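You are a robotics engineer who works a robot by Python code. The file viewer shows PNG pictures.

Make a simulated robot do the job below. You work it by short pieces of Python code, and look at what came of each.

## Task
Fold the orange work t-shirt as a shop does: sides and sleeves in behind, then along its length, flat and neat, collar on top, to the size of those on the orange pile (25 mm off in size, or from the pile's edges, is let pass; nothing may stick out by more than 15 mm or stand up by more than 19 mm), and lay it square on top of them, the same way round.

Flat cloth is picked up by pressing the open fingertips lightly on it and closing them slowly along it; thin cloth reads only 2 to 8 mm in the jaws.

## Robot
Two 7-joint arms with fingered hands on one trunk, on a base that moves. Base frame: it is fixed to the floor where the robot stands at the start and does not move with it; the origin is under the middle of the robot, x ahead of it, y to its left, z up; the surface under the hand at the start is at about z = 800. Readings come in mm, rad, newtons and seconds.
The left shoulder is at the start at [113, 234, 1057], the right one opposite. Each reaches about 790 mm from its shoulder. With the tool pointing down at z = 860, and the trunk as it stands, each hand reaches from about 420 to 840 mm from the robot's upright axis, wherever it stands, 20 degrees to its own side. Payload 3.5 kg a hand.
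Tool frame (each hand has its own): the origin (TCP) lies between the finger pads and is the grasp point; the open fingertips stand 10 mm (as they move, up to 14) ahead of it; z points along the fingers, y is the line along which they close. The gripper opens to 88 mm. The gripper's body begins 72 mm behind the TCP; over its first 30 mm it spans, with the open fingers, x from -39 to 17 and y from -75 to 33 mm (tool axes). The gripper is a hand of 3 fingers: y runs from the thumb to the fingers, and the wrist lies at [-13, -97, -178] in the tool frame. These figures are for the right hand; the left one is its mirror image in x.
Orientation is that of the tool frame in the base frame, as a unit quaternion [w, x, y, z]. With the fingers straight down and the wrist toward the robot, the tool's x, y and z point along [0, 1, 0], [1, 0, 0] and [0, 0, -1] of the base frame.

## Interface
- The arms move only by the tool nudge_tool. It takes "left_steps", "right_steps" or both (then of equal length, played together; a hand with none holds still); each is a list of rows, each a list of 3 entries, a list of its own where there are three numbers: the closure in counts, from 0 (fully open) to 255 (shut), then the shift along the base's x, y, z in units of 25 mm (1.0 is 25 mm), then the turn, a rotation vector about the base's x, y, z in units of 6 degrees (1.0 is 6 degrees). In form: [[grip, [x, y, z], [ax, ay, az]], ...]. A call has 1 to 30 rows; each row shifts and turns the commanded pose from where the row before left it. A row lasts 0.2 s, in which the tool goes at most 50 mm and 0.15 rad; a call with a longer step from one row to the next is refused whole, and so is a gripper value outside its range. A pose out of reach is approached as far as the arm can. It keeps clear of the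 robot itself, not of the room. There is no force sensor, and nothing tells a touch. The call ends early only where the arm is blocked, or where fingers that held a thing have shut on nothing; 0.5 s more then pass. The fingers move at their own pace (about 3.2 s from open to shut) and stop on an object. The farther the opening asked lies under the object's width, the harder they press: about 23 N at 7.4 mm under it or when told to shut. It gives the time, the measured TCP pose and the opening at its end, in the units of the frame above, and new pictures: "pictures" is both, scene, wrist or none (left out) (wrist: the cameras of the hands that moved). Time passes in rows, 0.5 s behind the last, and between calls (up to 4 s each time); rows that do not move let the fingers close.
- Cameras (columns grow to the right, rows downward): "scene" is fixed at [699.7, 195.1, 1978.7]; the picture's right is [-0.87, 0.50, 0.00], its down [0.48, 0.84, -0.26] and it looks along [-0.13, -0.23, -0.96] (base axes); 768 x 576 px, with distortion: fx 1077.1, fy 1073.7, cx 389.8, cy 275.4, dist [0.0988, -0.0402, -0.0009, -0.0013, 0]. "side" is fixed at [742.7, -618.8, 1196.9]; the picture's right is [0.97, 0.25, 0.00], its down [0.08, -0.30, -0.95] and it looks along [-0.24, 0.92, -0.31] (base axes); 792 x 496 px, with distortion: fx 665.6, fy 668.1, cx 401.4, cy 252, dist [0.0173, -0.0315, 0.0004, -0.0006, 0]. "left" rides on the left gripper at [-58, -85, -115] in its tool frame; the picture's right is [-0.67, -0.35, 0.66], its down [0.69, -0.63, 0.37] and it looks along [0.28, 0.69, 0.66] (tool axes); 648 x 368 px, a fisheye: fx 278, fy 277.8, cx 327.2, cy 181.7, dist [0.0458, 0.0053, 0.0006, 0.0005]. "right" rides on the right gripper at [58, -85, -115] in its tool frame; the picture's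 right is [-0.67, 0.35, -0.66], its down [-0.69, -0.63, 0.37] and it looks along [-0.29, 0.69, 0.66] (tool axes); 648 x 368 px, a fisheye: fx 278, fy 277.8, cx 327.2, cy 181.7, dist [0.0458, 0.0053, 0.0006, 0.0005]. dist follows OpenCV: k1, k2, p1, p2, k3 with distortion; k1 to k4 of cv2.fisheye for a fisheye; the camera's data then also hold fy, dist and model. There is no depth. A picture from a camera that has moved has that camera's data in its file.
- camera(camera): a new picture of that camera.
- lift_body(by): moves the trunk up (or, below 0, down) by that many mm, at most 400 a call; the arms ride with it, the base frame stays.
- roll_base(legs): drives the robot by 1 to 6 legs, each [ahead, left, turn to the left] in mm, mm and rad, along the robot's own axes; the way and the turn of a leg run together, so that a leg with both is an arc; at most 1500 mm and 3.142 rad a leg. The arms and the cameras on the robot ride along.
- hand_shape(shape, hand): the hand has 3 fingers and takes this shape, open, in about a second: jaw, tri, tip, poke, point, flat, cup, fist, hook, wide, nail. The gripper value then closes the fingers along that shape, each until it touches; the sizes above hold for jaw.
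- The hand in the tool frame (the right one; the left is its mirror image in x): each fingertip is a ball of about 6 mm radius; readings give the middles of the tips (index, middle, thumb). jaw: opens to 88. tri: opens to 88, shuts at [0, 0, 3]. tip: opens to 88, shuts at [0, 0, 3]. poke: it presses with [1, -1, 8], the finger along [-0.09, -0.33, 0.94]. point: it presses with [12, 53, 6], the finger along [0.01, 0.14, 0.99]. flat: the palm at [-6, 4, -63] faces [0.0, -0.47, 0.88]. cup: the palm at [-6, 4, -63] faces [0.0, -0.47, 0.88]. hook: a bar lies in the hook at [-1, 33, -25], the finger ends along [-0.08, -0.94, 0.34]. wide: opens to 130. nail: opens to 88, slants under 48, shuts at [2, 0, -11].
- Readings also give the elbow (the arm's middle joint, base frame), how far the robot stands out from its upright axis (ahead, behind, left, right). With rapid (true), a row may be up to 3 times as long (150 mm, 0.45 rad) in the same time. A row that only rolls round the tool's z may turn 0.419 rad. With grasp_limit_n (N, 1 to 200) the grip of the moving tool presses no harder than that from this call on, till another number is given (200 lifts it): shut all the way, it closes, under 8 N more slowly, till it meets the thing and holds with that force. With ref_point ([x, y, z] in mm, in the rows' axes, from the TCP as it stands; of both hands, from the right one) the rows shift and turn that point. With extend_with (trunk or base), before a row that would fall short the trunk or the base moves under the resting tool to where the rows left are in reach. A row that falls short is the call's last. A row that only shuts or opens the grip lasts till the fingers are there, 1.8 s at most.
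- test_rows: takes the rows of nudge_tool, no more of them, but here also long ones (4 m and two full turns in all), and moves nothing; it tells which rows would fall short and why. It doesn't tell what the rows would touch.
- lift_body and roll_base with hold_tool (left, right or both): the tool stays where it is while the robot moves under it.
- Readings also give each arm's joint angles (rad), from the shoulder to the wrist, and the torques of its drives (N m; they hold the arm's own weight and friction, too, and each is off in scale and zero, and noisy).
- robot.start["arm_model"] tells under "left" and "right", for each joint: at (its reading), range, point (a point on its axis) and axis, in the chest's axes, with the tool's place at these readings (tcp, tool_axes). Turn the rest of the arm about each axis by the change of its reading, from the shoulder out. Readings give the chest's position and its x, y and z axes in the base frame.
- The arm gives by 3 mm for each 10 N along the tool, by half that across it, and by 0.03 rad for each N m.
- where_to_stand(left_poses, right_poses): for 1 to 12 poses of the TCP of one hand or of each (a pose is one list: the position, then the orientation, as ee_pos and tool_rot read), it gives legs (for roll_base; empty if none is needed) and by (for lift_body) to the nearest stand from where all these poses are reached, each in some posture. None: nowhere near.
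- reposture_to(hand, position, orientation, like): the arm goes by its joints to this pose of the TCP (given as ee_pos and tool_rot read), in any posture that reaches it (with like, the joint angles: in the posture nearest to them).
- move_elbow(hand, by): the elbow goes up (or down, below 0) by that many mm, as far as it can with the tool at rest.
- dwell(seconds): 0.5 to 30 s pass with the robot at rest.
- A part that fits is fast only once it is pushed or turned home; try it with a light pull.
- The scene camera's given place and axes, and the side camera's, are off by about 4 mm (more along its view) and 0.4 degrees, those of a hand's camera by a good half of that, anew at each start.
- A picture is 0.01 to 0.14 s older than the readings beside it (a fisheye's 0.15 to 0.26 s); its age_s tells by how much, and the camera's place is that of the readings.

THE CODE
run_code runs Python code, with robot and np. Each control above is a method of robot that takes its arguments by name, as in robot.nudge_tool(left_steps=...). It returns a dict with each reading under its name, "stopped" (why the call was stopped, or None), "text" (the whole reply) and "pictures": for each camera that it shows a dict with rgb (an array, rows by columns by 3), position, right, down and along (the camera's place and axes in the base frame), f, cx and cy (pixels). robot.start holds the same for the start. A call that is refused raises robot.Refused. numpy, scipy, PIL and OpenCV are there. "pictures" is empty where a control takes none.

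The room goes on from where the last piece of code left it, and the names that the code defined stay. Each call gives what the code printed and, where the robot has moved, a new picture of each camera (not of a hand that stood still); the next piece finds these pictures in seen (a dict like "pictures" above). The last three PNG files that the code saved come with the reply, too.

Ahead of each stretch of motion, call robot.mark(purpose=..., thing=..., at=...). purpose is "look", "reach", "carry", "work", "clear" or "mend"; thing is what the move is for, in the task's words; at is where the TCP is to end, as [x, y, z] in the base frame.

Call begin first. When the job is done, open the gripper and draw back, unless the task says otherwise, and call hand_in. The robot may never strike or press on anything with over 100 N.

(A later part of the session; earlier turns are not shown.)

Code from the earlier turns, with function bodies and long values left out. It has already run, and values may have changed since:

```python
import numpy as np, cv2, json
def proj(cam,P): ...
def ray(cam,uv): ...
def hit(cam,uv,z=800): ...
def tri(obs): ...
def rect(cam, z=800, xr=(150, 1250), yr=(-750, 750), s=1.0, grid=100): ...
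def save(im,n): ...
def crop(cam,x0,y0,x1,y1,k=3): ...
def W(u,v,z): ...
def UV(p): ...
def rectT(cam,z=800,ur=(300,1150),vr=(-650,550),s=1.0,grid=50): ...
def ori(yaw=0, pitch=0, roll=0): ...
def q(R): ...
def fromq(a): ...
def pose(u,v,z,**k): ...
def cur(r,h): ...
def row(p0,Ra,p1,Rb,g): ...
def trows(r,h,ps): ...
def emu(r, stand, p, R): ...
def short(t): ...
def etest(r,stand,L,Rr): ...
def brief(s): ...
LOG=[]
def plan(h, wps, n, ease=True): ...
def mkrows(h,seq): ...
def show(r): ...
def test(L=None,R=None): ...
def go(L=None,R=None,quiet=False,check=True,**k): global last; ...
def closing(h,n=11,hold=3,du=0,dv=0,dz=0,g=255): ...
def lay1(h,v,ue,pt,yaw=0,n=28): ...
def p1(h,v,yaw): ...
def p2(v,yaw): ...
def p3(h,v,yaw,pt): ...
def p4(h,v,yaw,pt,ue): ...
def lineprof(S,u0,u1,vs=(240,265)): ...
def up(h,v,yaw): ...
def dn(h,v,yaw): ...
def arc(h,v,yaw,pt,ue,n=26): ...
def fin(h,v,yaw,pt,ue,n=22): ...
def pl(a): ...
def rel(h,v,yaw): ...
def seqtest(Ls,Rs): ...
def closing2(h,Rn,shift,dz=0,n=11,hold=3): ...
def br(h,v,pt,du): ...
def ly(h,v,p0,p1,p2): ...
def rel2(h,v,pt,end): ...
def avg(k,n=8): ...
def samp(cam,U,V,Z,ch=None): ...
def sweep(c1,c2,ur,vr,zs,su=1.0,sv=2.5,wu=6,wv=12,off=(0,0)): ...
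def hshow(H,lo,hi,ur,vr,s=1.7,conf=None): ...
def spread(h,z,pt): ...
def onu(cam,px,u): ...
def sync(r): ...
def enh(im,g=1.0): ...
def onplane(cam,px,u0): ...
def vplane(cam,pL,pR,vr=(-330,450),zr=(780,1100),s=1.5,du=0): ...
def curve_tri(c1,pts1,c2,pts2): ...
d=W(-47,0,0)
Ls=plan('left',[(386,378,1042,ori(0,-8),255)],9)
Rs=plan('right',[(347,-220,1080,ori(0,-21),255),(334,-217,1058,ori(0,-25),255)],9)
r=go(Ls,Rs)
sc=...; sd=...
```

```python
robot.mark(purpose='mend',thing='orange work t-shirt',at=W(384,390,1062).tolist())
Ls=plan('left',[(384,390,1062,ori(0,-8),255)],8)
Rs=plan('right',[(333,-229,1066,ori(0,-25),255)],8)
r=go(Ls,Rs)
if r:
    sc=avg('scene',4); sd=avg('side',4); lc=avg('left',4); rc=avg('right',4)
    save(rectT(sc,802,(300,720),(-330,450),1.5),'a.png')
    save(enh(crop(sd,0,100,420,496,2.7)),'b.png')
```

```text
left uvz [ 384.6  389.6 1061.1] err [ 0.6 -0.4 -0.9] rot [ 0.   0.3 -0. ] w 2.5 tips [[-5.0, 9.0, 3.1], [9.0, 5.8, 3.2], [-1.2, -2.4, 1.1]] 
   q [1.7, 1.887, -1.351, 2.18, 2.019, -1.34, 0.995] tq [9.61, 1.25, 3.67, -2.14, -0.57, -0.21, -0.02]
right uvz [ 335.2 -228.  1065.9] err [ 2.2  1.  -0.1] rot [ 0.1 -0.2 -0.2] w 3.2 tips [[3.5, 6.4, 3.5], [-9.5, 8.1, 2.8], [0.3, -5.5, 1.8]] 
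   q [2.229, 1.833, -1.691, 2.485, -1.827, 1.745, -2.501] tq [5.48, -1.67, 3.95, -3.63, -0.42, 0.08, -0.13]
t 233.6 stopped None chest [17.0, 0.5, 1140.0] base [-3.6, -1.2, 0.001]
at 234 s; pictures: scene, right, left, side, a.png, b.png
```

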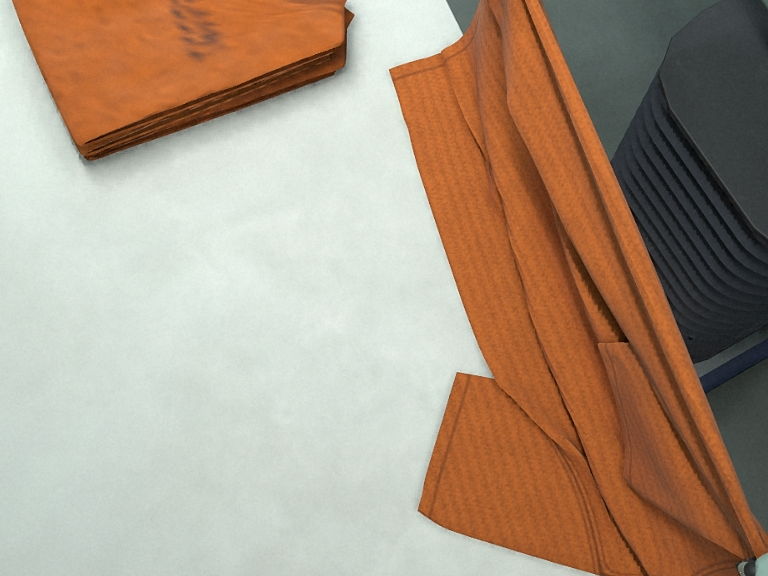

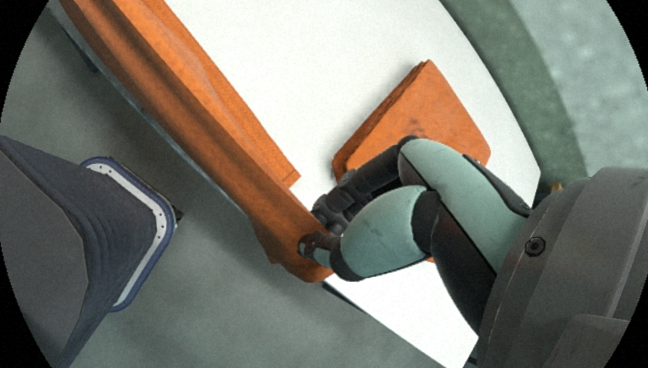

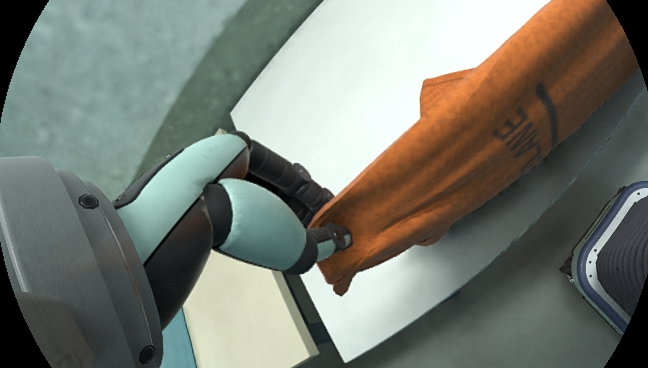

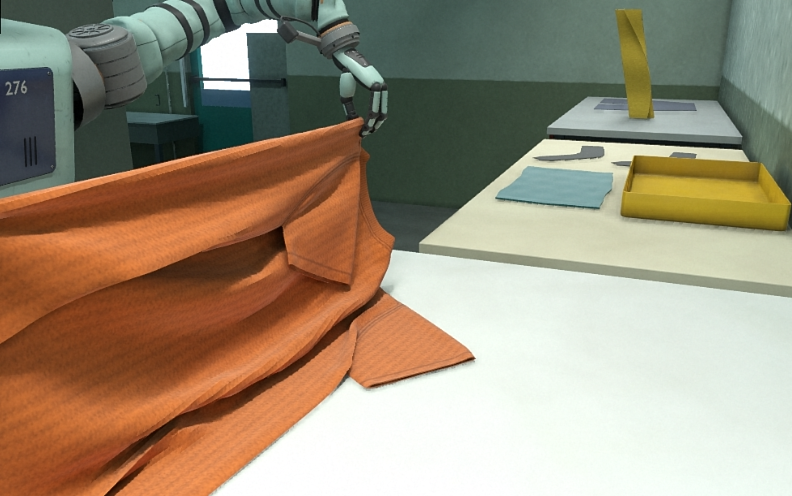

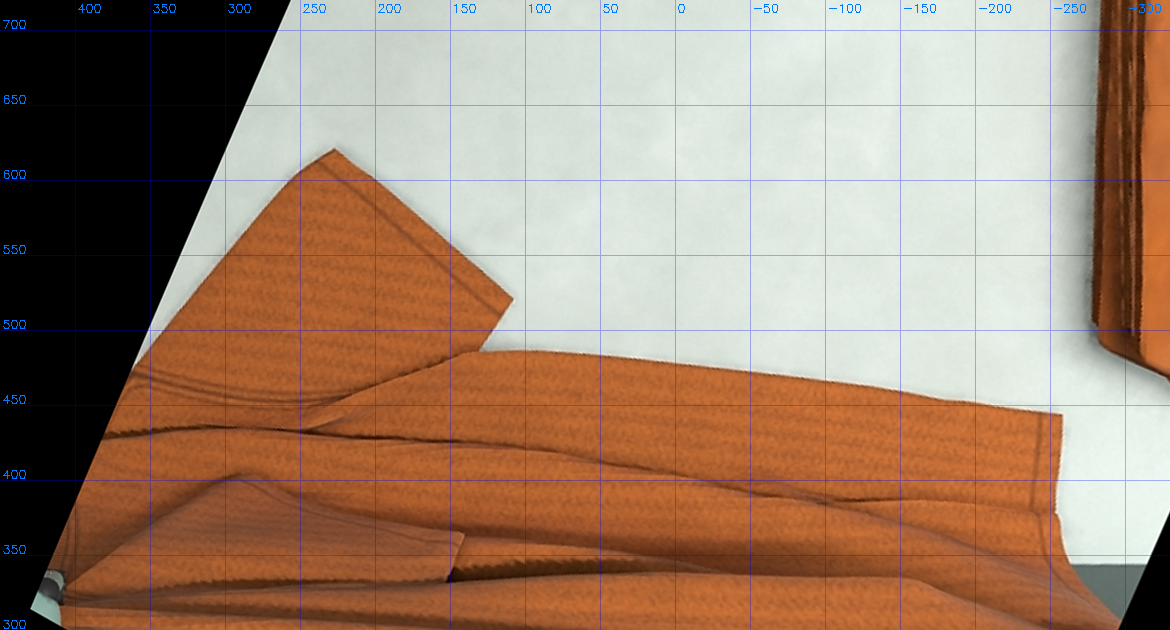

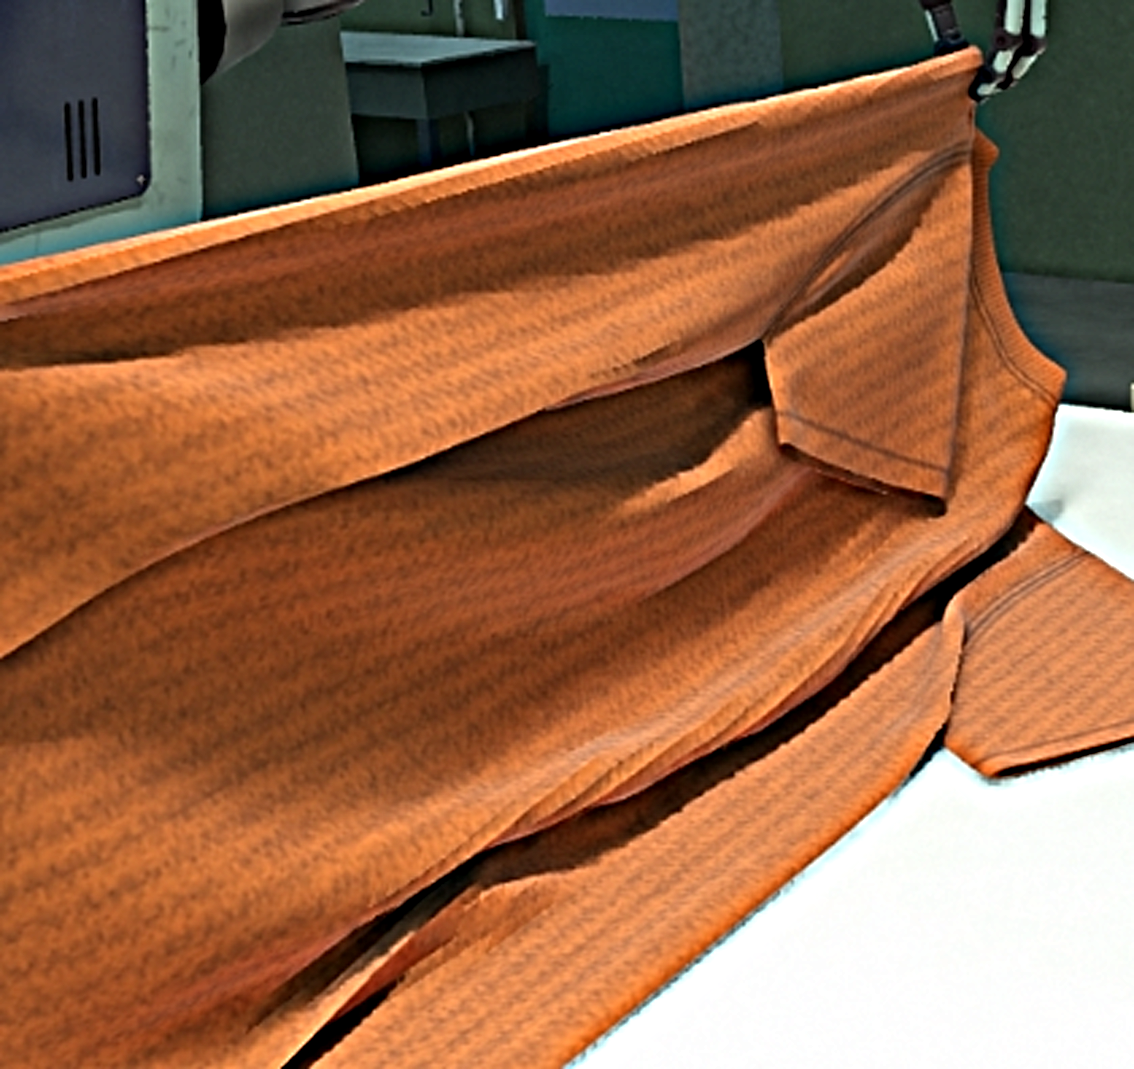

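```python
def keepdist(Ls,Rs,D=619):
    out=[]
    for (pl_,_,_),(pr_,R,g) in zip(Ls,Rs):
        a=UV(pl_); b=UV(pr_); dv=np.sqrt(D**2-(a[0]-b[0])**2-(a[2]-b[2])**2)
        out.append((W(b[0],a[1]-dv,b[2]),R,g))
    return out
robot.mark(purpose='work',thing='orange work t-shirt',at=W(540,391,990).tolist())
Ls=plan('left',[(418,390,1033,ori(0,-9),255,1.0),(436,390,1008,ori(0,-10),255,1.8),(478,390,1001,ori(0,-12),255,2.8),(538,390,990,ori(0,-15),255,4.0)],20)
Rs=plan('right',[(350,-228,1052,ori(0,-25),255,1.0),(370,-228,1036,ori(0,-24),255,1.8),(390,-225,1018,ori(0,-24),255,2.8),(414,-215,998,ori(0,-24),255,4.0)],20)
Rs=keepdist(Ls,Rs)
r=go(Ls,Rs)
if r:
    sc=avg('scene',4); sd=avg('side',4); lc=avg('left',4); rc=avg('right',4)
    save(rectT(sc,802,(300,720),(-330,450),1.5),'a.png')
    save(enh(crop(sd,0,130,500,496,2.5)),'b.png')
```

```text
left uvz [538.3 389.9 989.2] err [ 0.3 -0.1 -0.8] rot [ 0.1  0.3 -0.1] w 2.5 tips [[-5.0, 9.0, 3.1], [9.0, 5.8, 3.2], [-1.2, -2.4, 1.1]] 
   q [1.646, 1.323, -1.466, 1.506, 1.995, -1.318, 0.815] tq [17.66, 3.39, 3.64, -1.37, -0.6, -0.07, 0.05]
right uvz [ 415.6 -216.1  997.7] err [ 1.6  0.3 -0.3] rot [-0.  -0.  -0.2] w 3.2 tips [[3.5, 6.4, 3.5], [-9.5, 8.1, 2.8], [0.3, -5.5, 1.8]] 
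   q [2.058, 1.602, -1.847, 2.283, -1.932, 1.431, -2.379] tq [8.5, 0.27, 4.07, -2.53, -0.38, 0.1, -0.1]
t 238.4 stopped None chest [18.3, 0.2, 1140.6] base [-3.6, -1.2, 0.001]
at 239 s; pictures: scene, right, left, side, a.png, b.png
```

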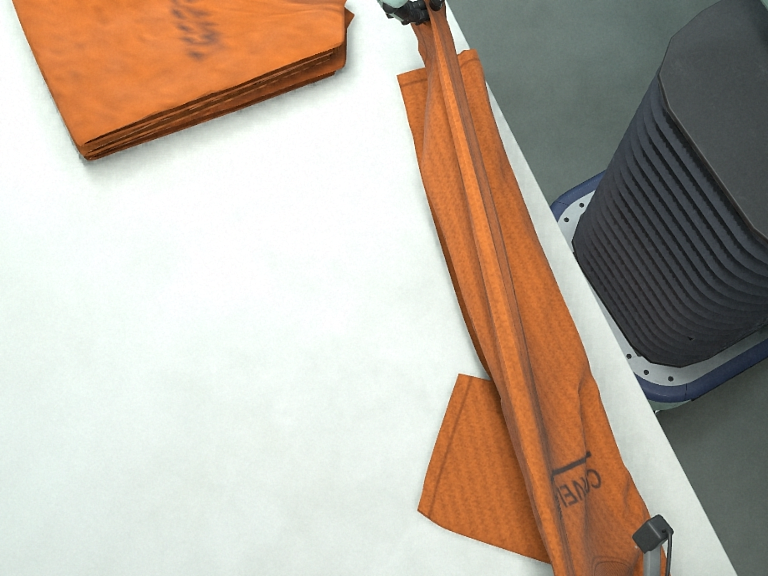

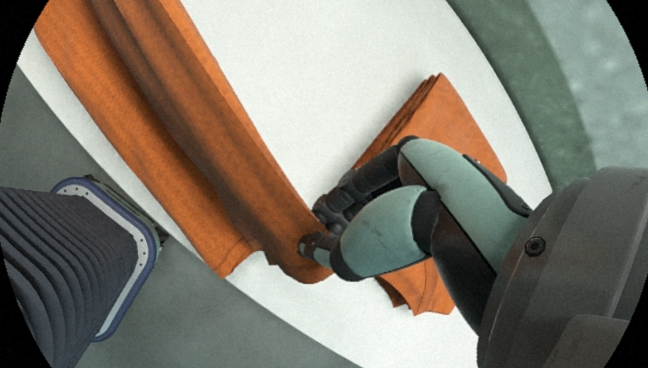

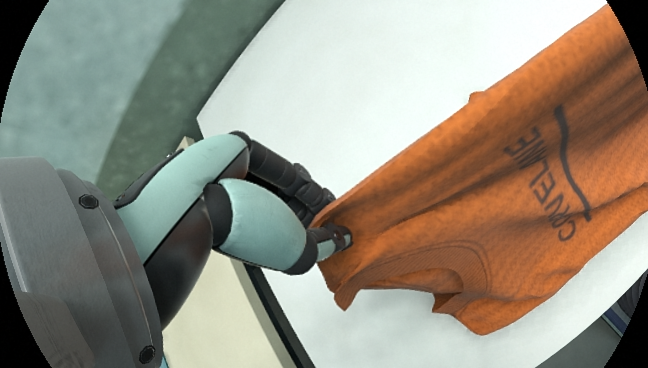

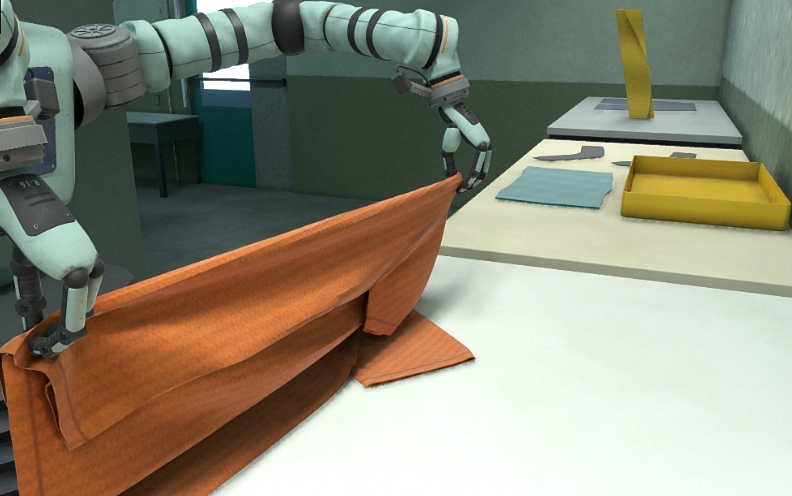

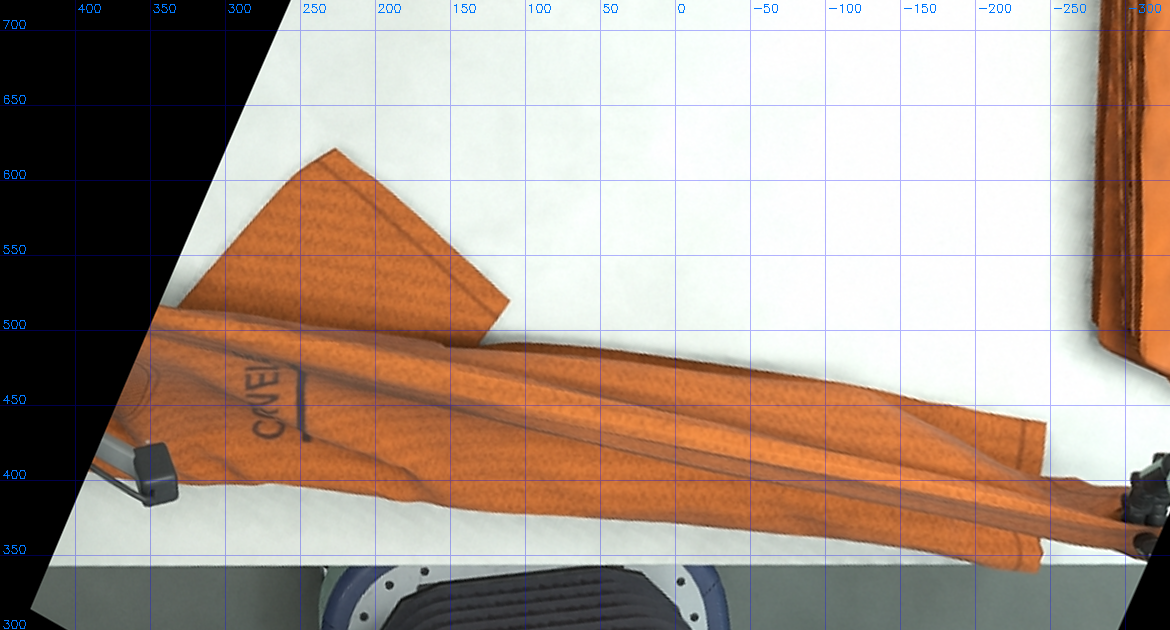

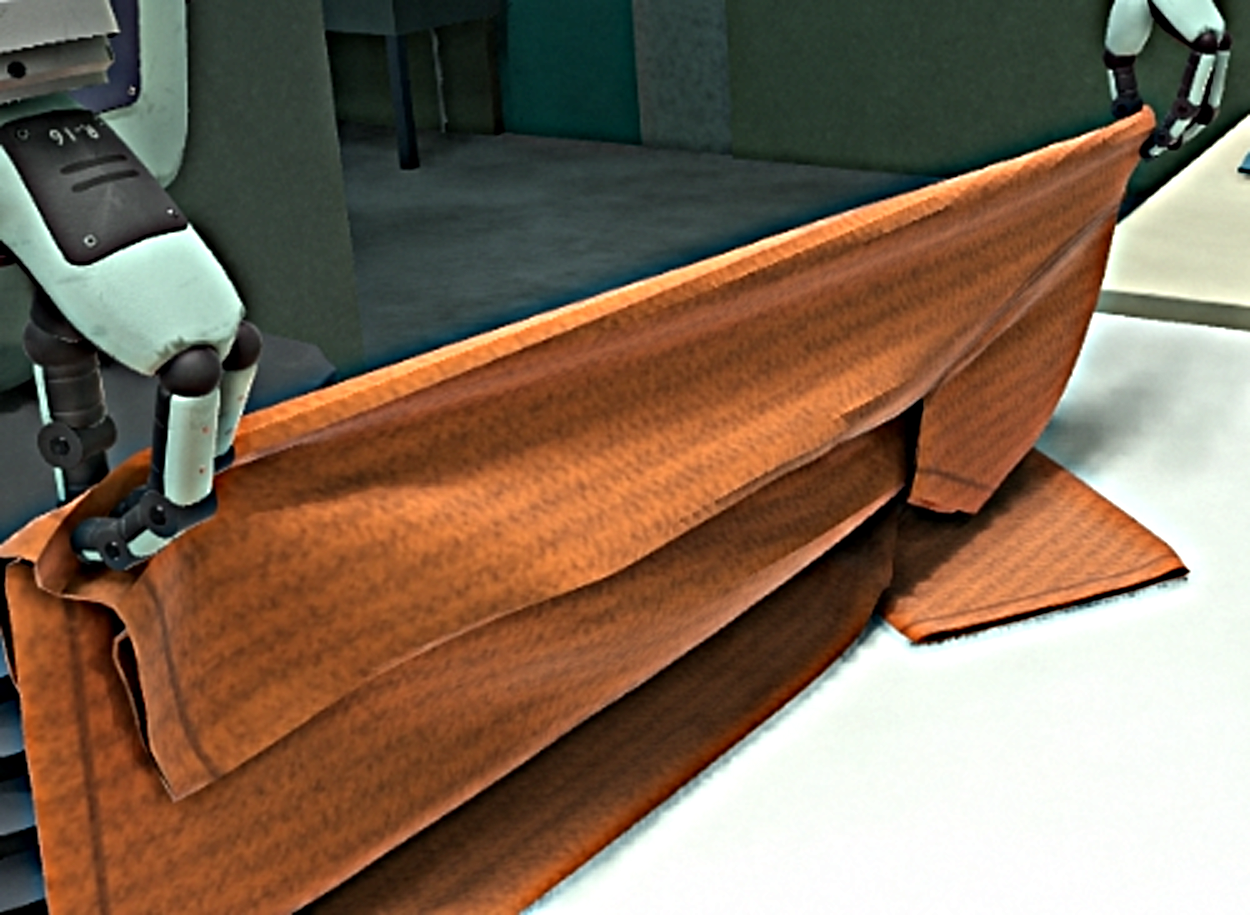

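```python
robot.mark(purpose='work',thing='orange work t-shirt',at=W(600,390,895).tolist())
Ls=plan('left',[(576,390,960,ori(0,-16),255,1),(600,390,895,ori(0,-18),255,2.3)],12)
Rs=plan('right',[(458,-215,962,ori(0,-26),255,1),(512,-220,912,ori(0,-30),255,2.3)],12)
Rs=keepdist(Ls,Rs,620)
r=go(Ls,Rs)
if r:
    sc=avg('scene',4); sd=avg('side',4); lc=avg('left',4); rc=avg('right',4)
    save(rectT(sc,802,(300,720),(-330,450),1.5),'a.png')
    save(enh(crop(sd,200,200,540,496,3.5)),'b.png')
```

```text
left uvz [601.  389.6 894.2] err [ 1.  -0.4 -0.8] rot [ 0.  -0.2 -0.1] w 2.5 tips [[-5.0, 9.0, 3.1], [9.0, 5.8, 3.2], [-1.2, -2.4, 1.1]] 
   q [1.515, 1.004, -1.487, 1.051, 1.983, -1.199, 0.59] tq [20.85, 3.64, 3.12, -1.58, -0.37, -0.04, -0.01]
right uvz [ 513.  -223.1  912. ] err [1.  0.4 0. ] rot [ 0.4 -0.1  0. ] w 3.2 tips [[3.5, 6.4, 3.5], [-9.5, 8.1, 2.8], [0.3, -5.5, 1.8]] 
   q [1.82, 1.299, -1.892, 1.785, -1.78, 1.22, -2.573] tq [12.36, 3.73, 4.07, -2.46, -0.4, 0.08, -0.03]
t 241.6 stopped None chest [18.8, 0.2, 1141.1] base [-3.6, -1.2, 0.001]
at 242 s; pictures: scene, right, left, side, a.png, b.png
```

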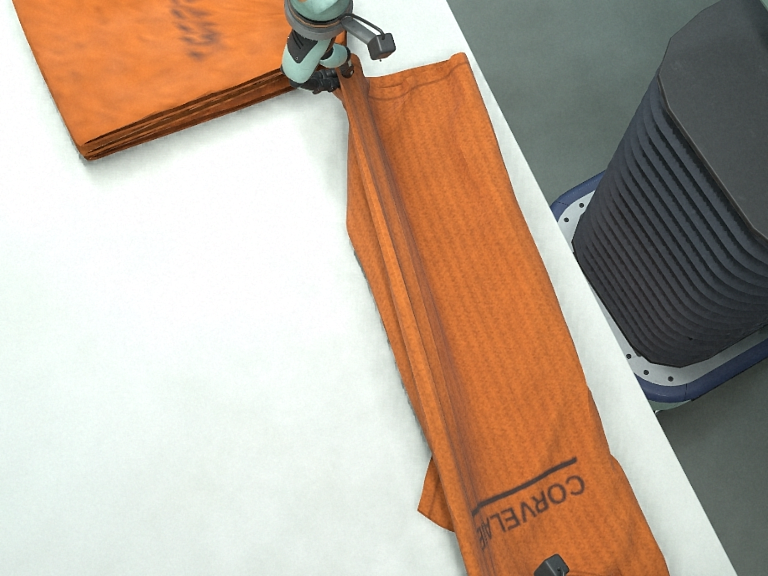

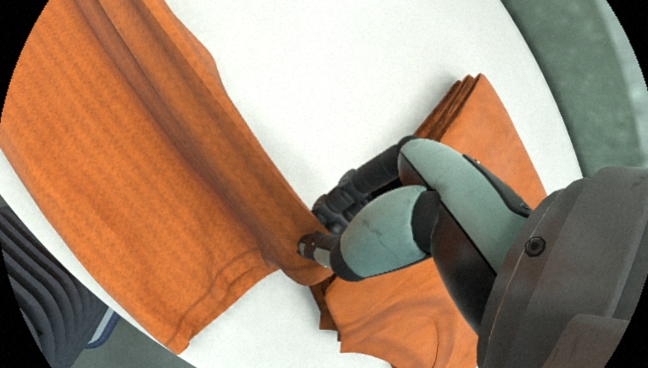

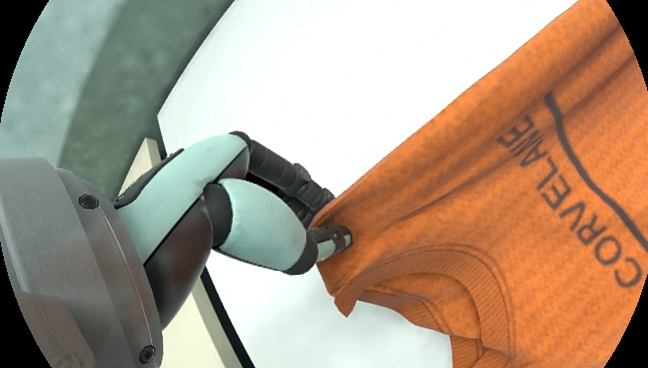

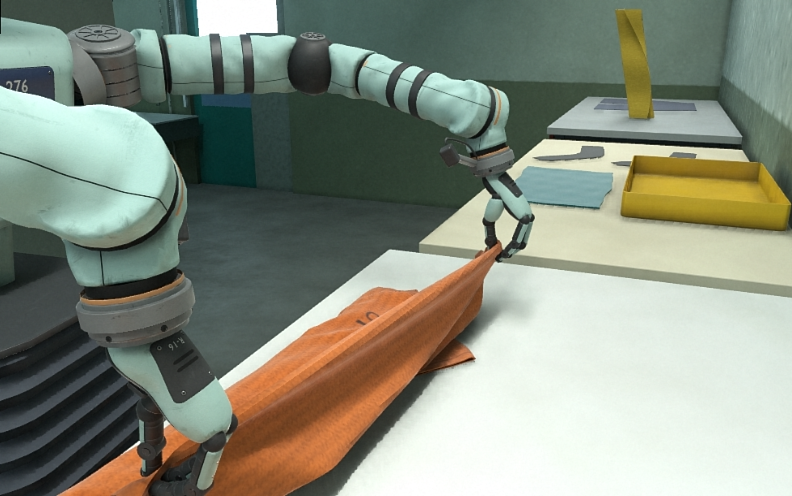

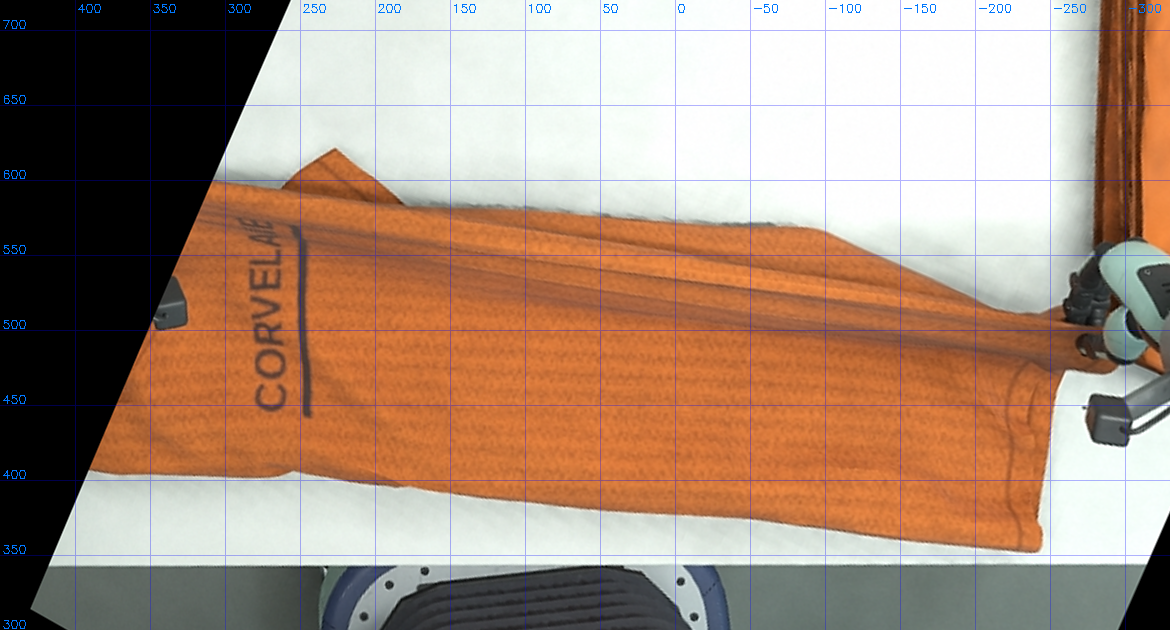

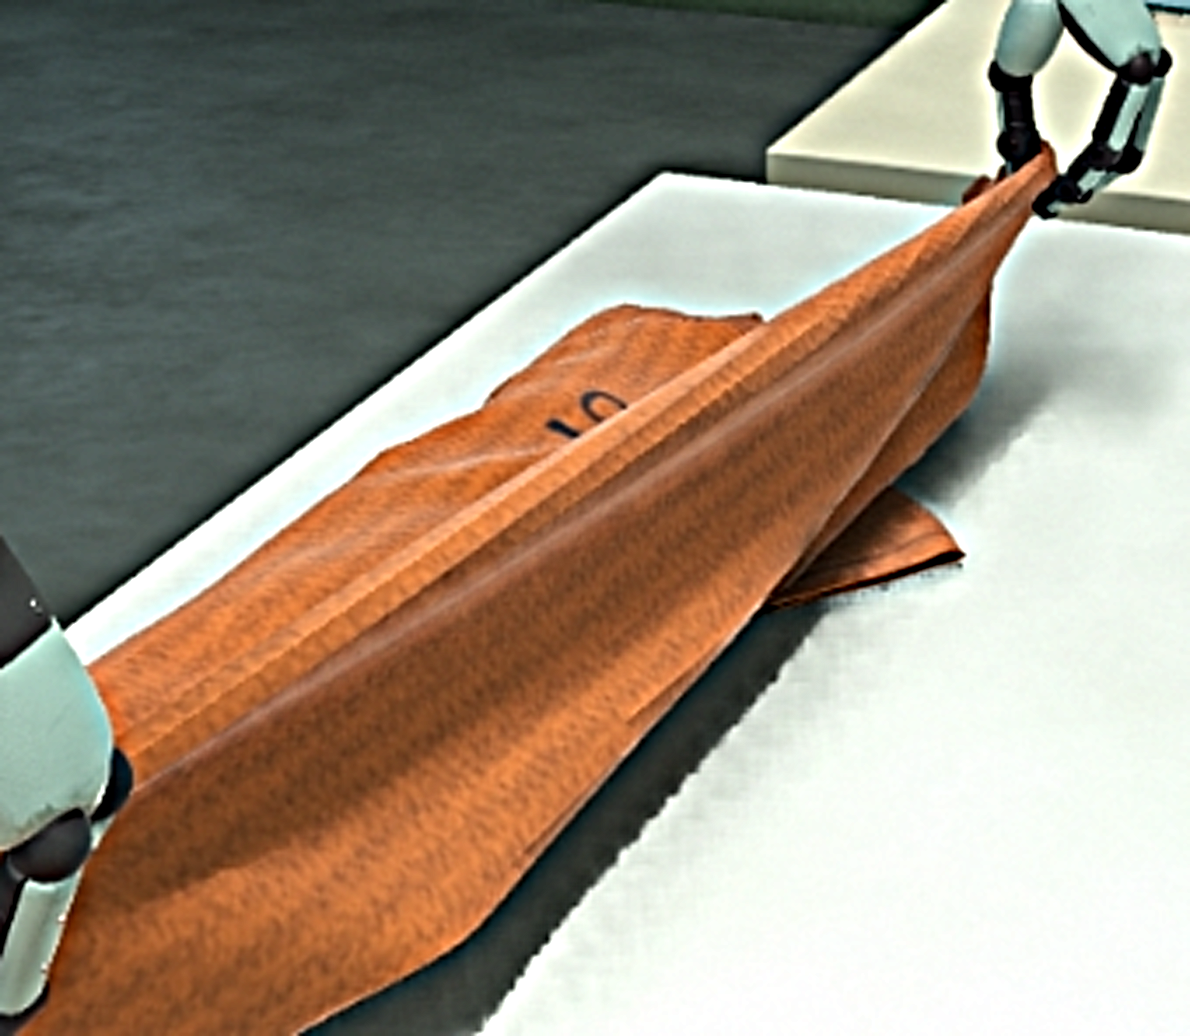

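```python
robot.mark(purpose='work',thing='orange work t-shirt',at=W(655,388,830).tolist())
Ls=plan('left',[(632,389,862,ori(0,-15),255),(655,388,830,ori(0,-10),255)],10)
Rs=plan('right',[(506,-215,922,ori(0,-32),255)],10)
Rs=keepdist(Ls,Rs,620)
r=go(Ls,Rs)
if r:
    sc=avg('scene',4); sd=avg('side',4); lc=avg('left',4); rc=avg('right',4)
    save(rectT(sc,802,(300,720),(-330,450),1.5),'a.png')
    save(enh(crop(sd,220,220,580,496,3.3)),'b.png')
```

```text
left uvz [656.4 388.2 828.7] err [ 1.4  0.2 -1.3] rot [-0.2  0.3 -0.2] w 2.5 tips [[-5.0, 9.0, 3.1], [9.0, 5.8, 3.2], [-1.2, -2.4, 1.1]] 
   q [1.401, 0.735, -1.401, 0.618, 1.92, -0.977, 0.304] tq [22.31, 5.03, 1.94, -1.0, -0.5, 0.19, -0.03]
right uvz [ 507.8 -207.1  921.6] err [ 1.8 -0.4 -0.4] rot [-0.  -0.1 -0.1] w 3.2 tips [[3.5, 6.4, 3.5], [-9.5, 8.1, 2.8], [0.3, -5.5, 1.8]] 
   q [1.848, 1.265, -1.885, 1.784, -1.761, 1.278, -2.569] tq [12.67, 3.72, 4.47, -2.73, -0.27, 0.14, -0.14]
t 244.4 stopped None chest [18.9, 0.0, 1141.1] base [-3.6, -1.2, 0.001]
at 245 s; pictures: scene, right, left, side, a.png, b.png
```

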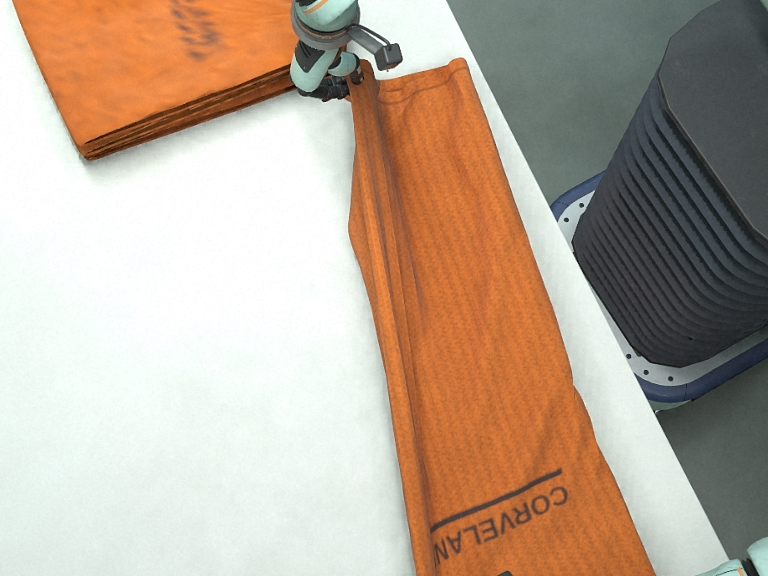

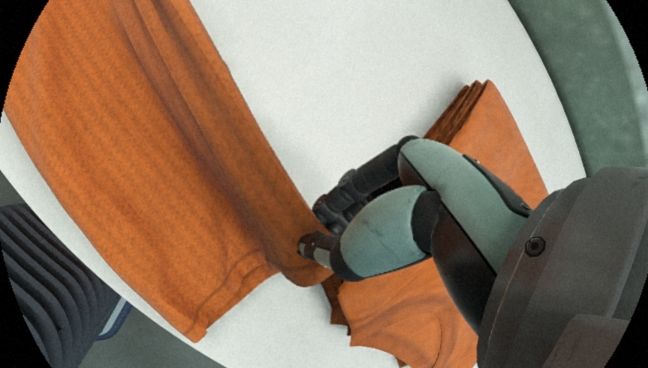

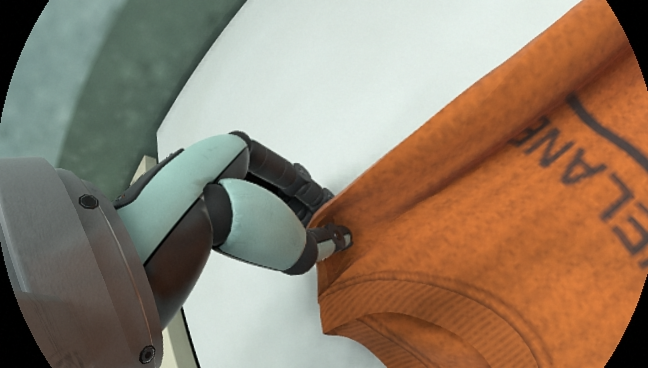

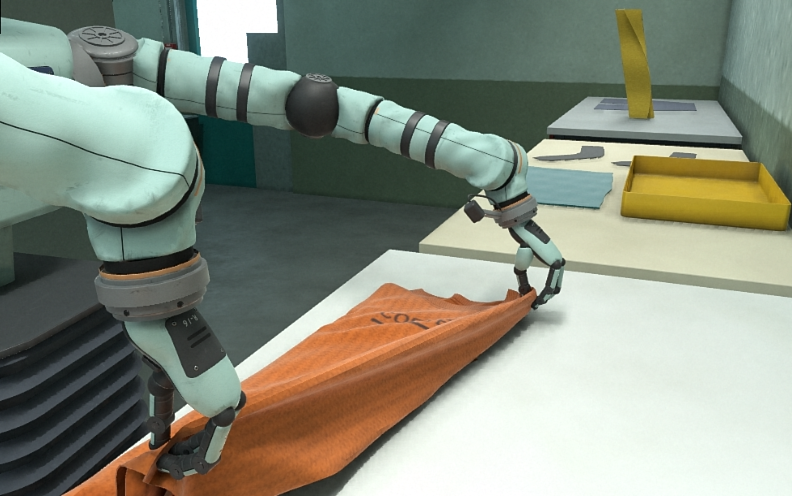

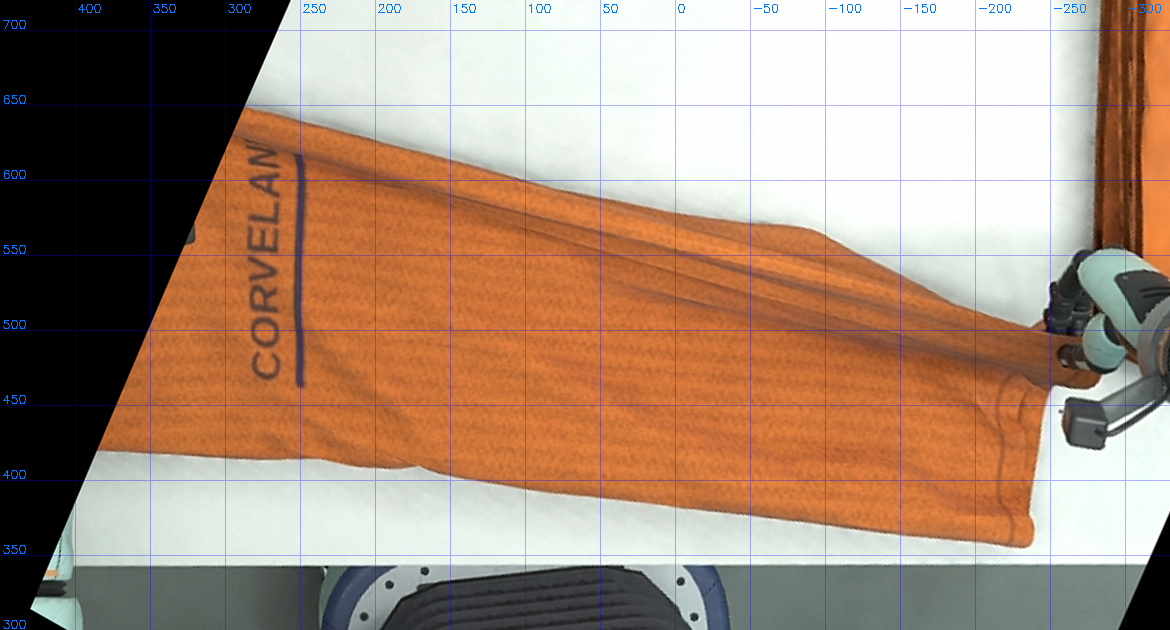

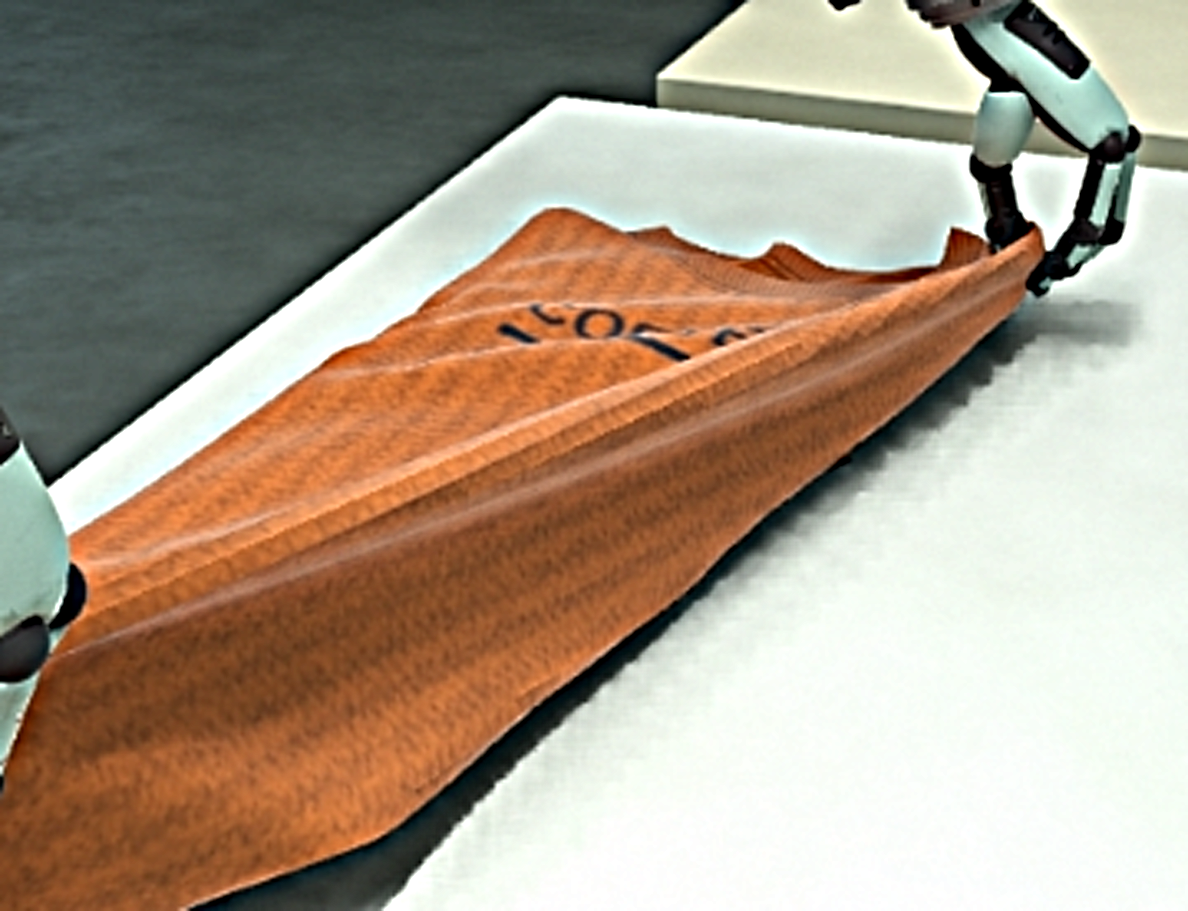

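```python
robot.mark(purpose='work',thing='orange work t-shirt',at=W(565,-222,886).tolist())
Ls=plan('left',[(658,388,826,ori(0,-9),255)],9)
Rs=plan('right',[(522,-215,902,ori(0,-34),255),(565,-220,886,ori(0,-34),255)],9)
Rs=keepdist(Ls,Rs,620)
r=go(Ls,Rs)
if r:
    sc=avg('scene',4); sd=avg('side',4); lc=avg('left',4); rc=avg('right',4)
    save(rectT(sc,802,(300,720),(-330,450),1.5),'a.png')
    save(enh(crop(sd,220,220,580,496,3.3)),'b.png')
```

```text
left uvz [660.3 388.2 825.5] err [ 2.3  0.2 -0.5] rot [-0.2  0.3 -0.1] w 2.5 tips [[-5.0, 9.0, 3.1], [9.0, 5.8, 3.2], [-1.2, -2.4, 1.1]] 
   q [1.395, 0.724, -1.396, 0.599, 1.913, -0.949, 0.286] tq [22.89, 4.42, 2.05, -1.18, -0.32, 0.08, 0.0]
right uvz [ 566.9 -221.3  885.4] err [ 1.9  0.7 -0.6] rot [ 0.1 -0.1 -0.2] w 3.2 tips [[3.5, 6.4, 3.5], [-9.5, 8.1, 2.8], [0.3, -5.5, 1.8]] 
   q [1.726, 1.105, -1.859, 1.419, -1.649, 1.272, -2.806] tq [14.98, 5.08, 3.9, -2.84, -0.4, 0.02, -0.04]
t 246.9 stopped None chest [19.1, 0.1, 1141.1] base [-3.6, -1.2, 0.001]
at 247 s; pictures: scene, right, left, side, a.png, b.png
```

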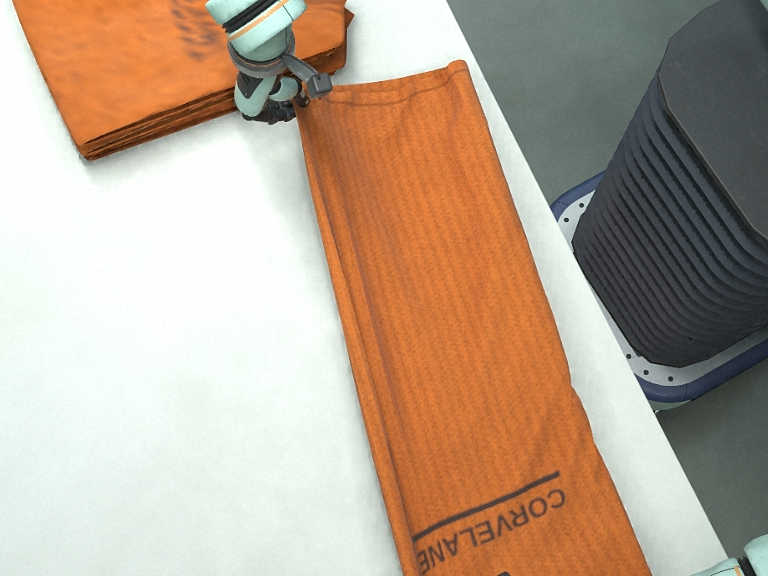

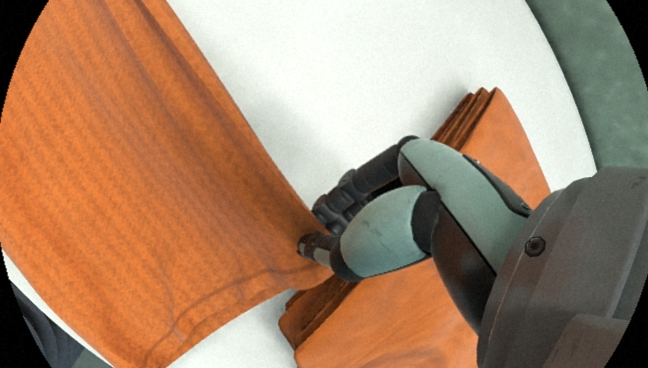

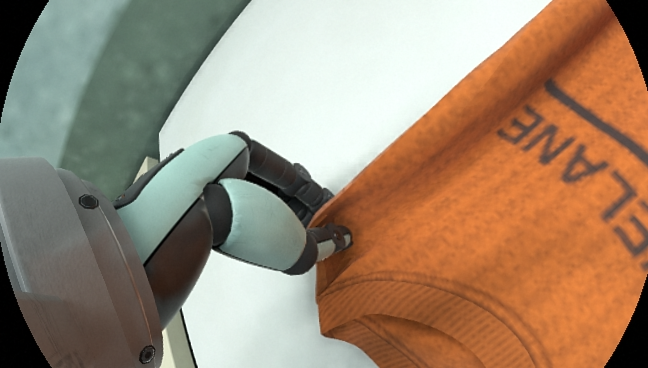

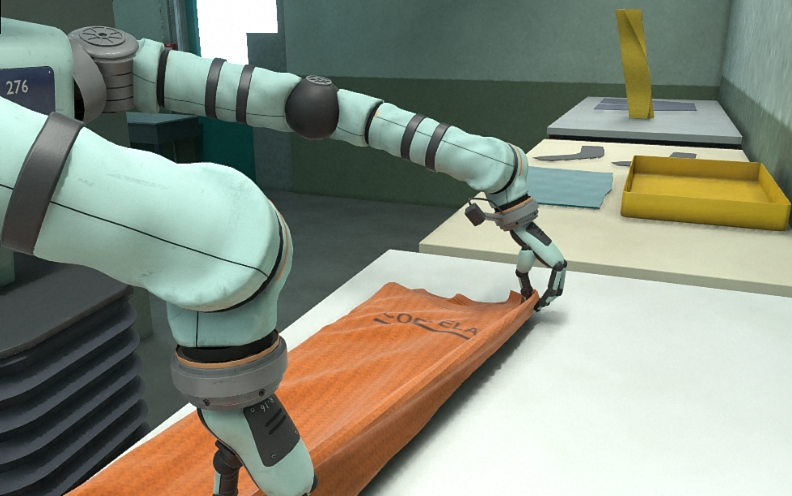

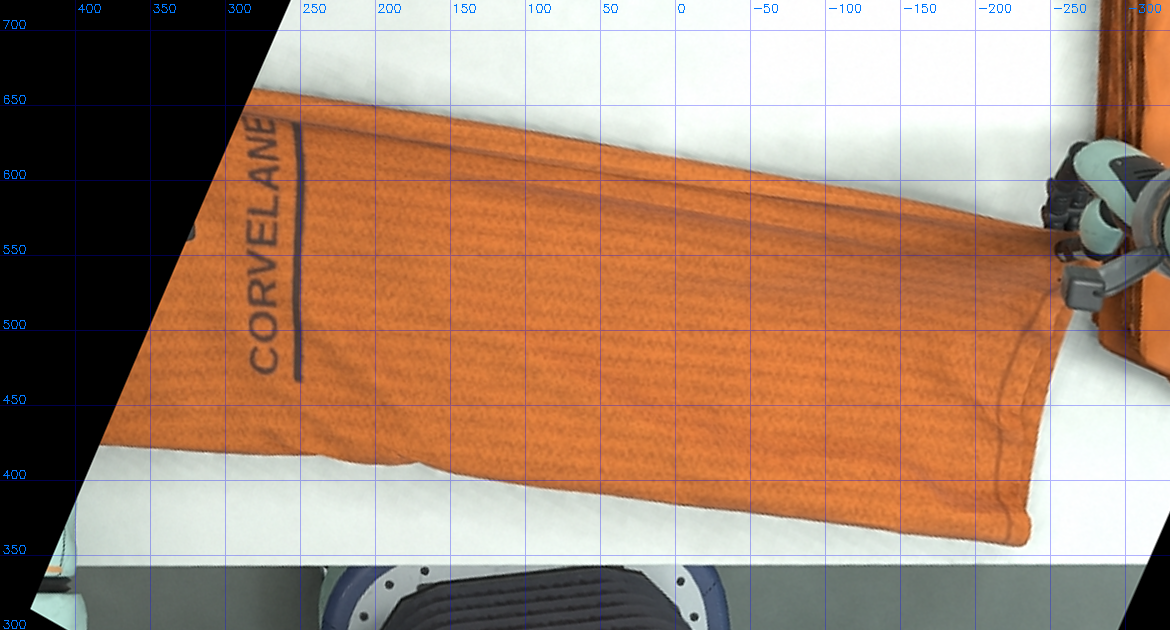

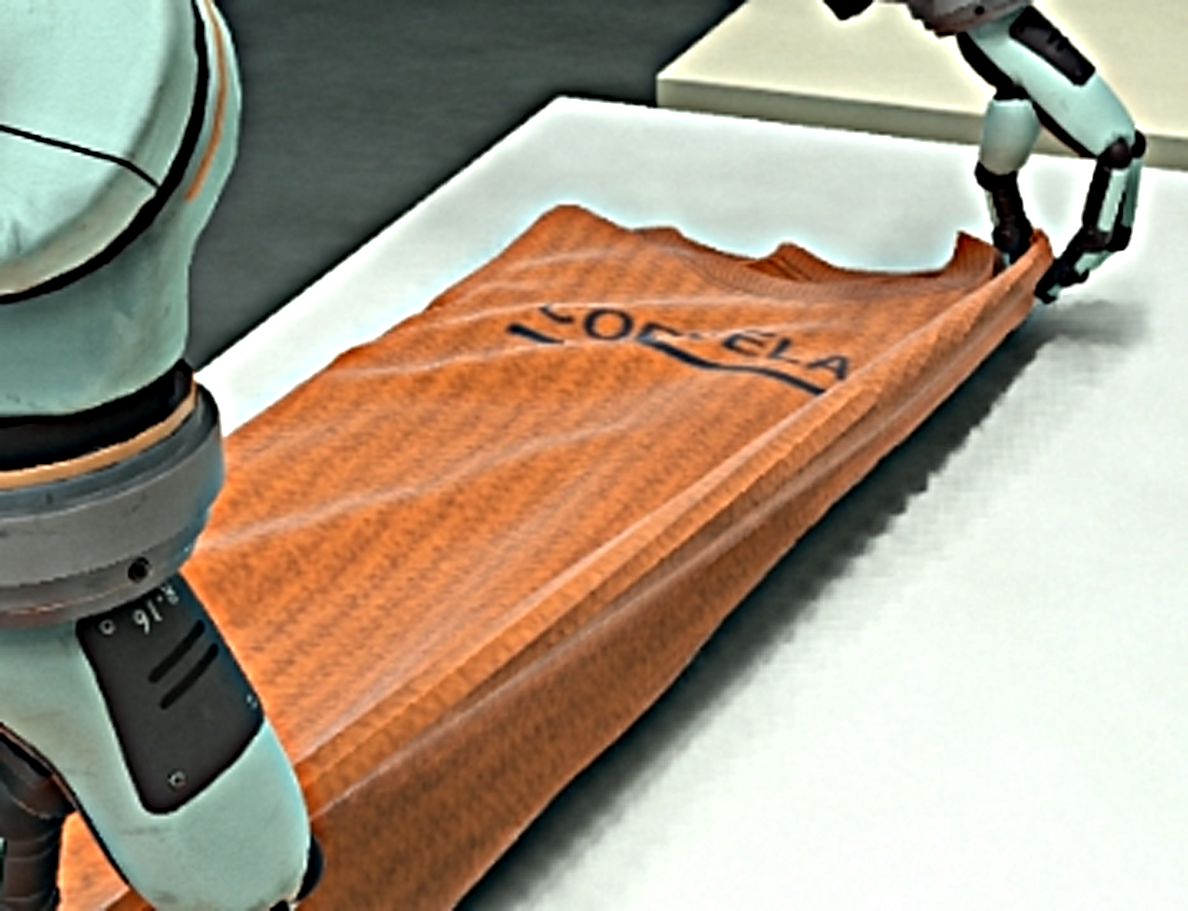

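```python
robot.mark(purpose='work',thing='orange work t-shirt',at=W(634,-228,826).tolist())
Ls=plan('left',[(672,388,824,ori(0,-5),255)],11)
Rs=plan('right',[(604,-225,858,ori(0,-33),255),(634,-228,826,ori(0,-31),255)],11)
Rs=keepdist(Ls,Rs,620)
r=go(Ls,Rs)
if r:
    sc=avg('scene',6); sd=avg('side',6); lc=avg('left',4); rc=avg('right',4)
    save(rectT(sc,806,(300,720),(-330,450),1.5),'a.png')
    save(enh(crop(sd,220,220,580,496,3.3)),'b.png')
    ur,vr=(360,700),(-200,330); zs=np.arange(796,850,1.0)
    S=sweep(sc,sd,ur,vr,zs,off=(-5,0)); H=zs[S.argmax(0)]
    save(hshow(H,800,845,ur,vr,s=2,conf=S.max(0)<0.3),'c.png')
```

```text
NOT RUN: right hand would fall short: row 9, 10 (row 9: joint 7 at its end (1 is at the shoulder); short by 5.0 mm and 0.0 rad; another posture of the arm reaches the last pose) |
at 247 s; pictures: scene, side
```

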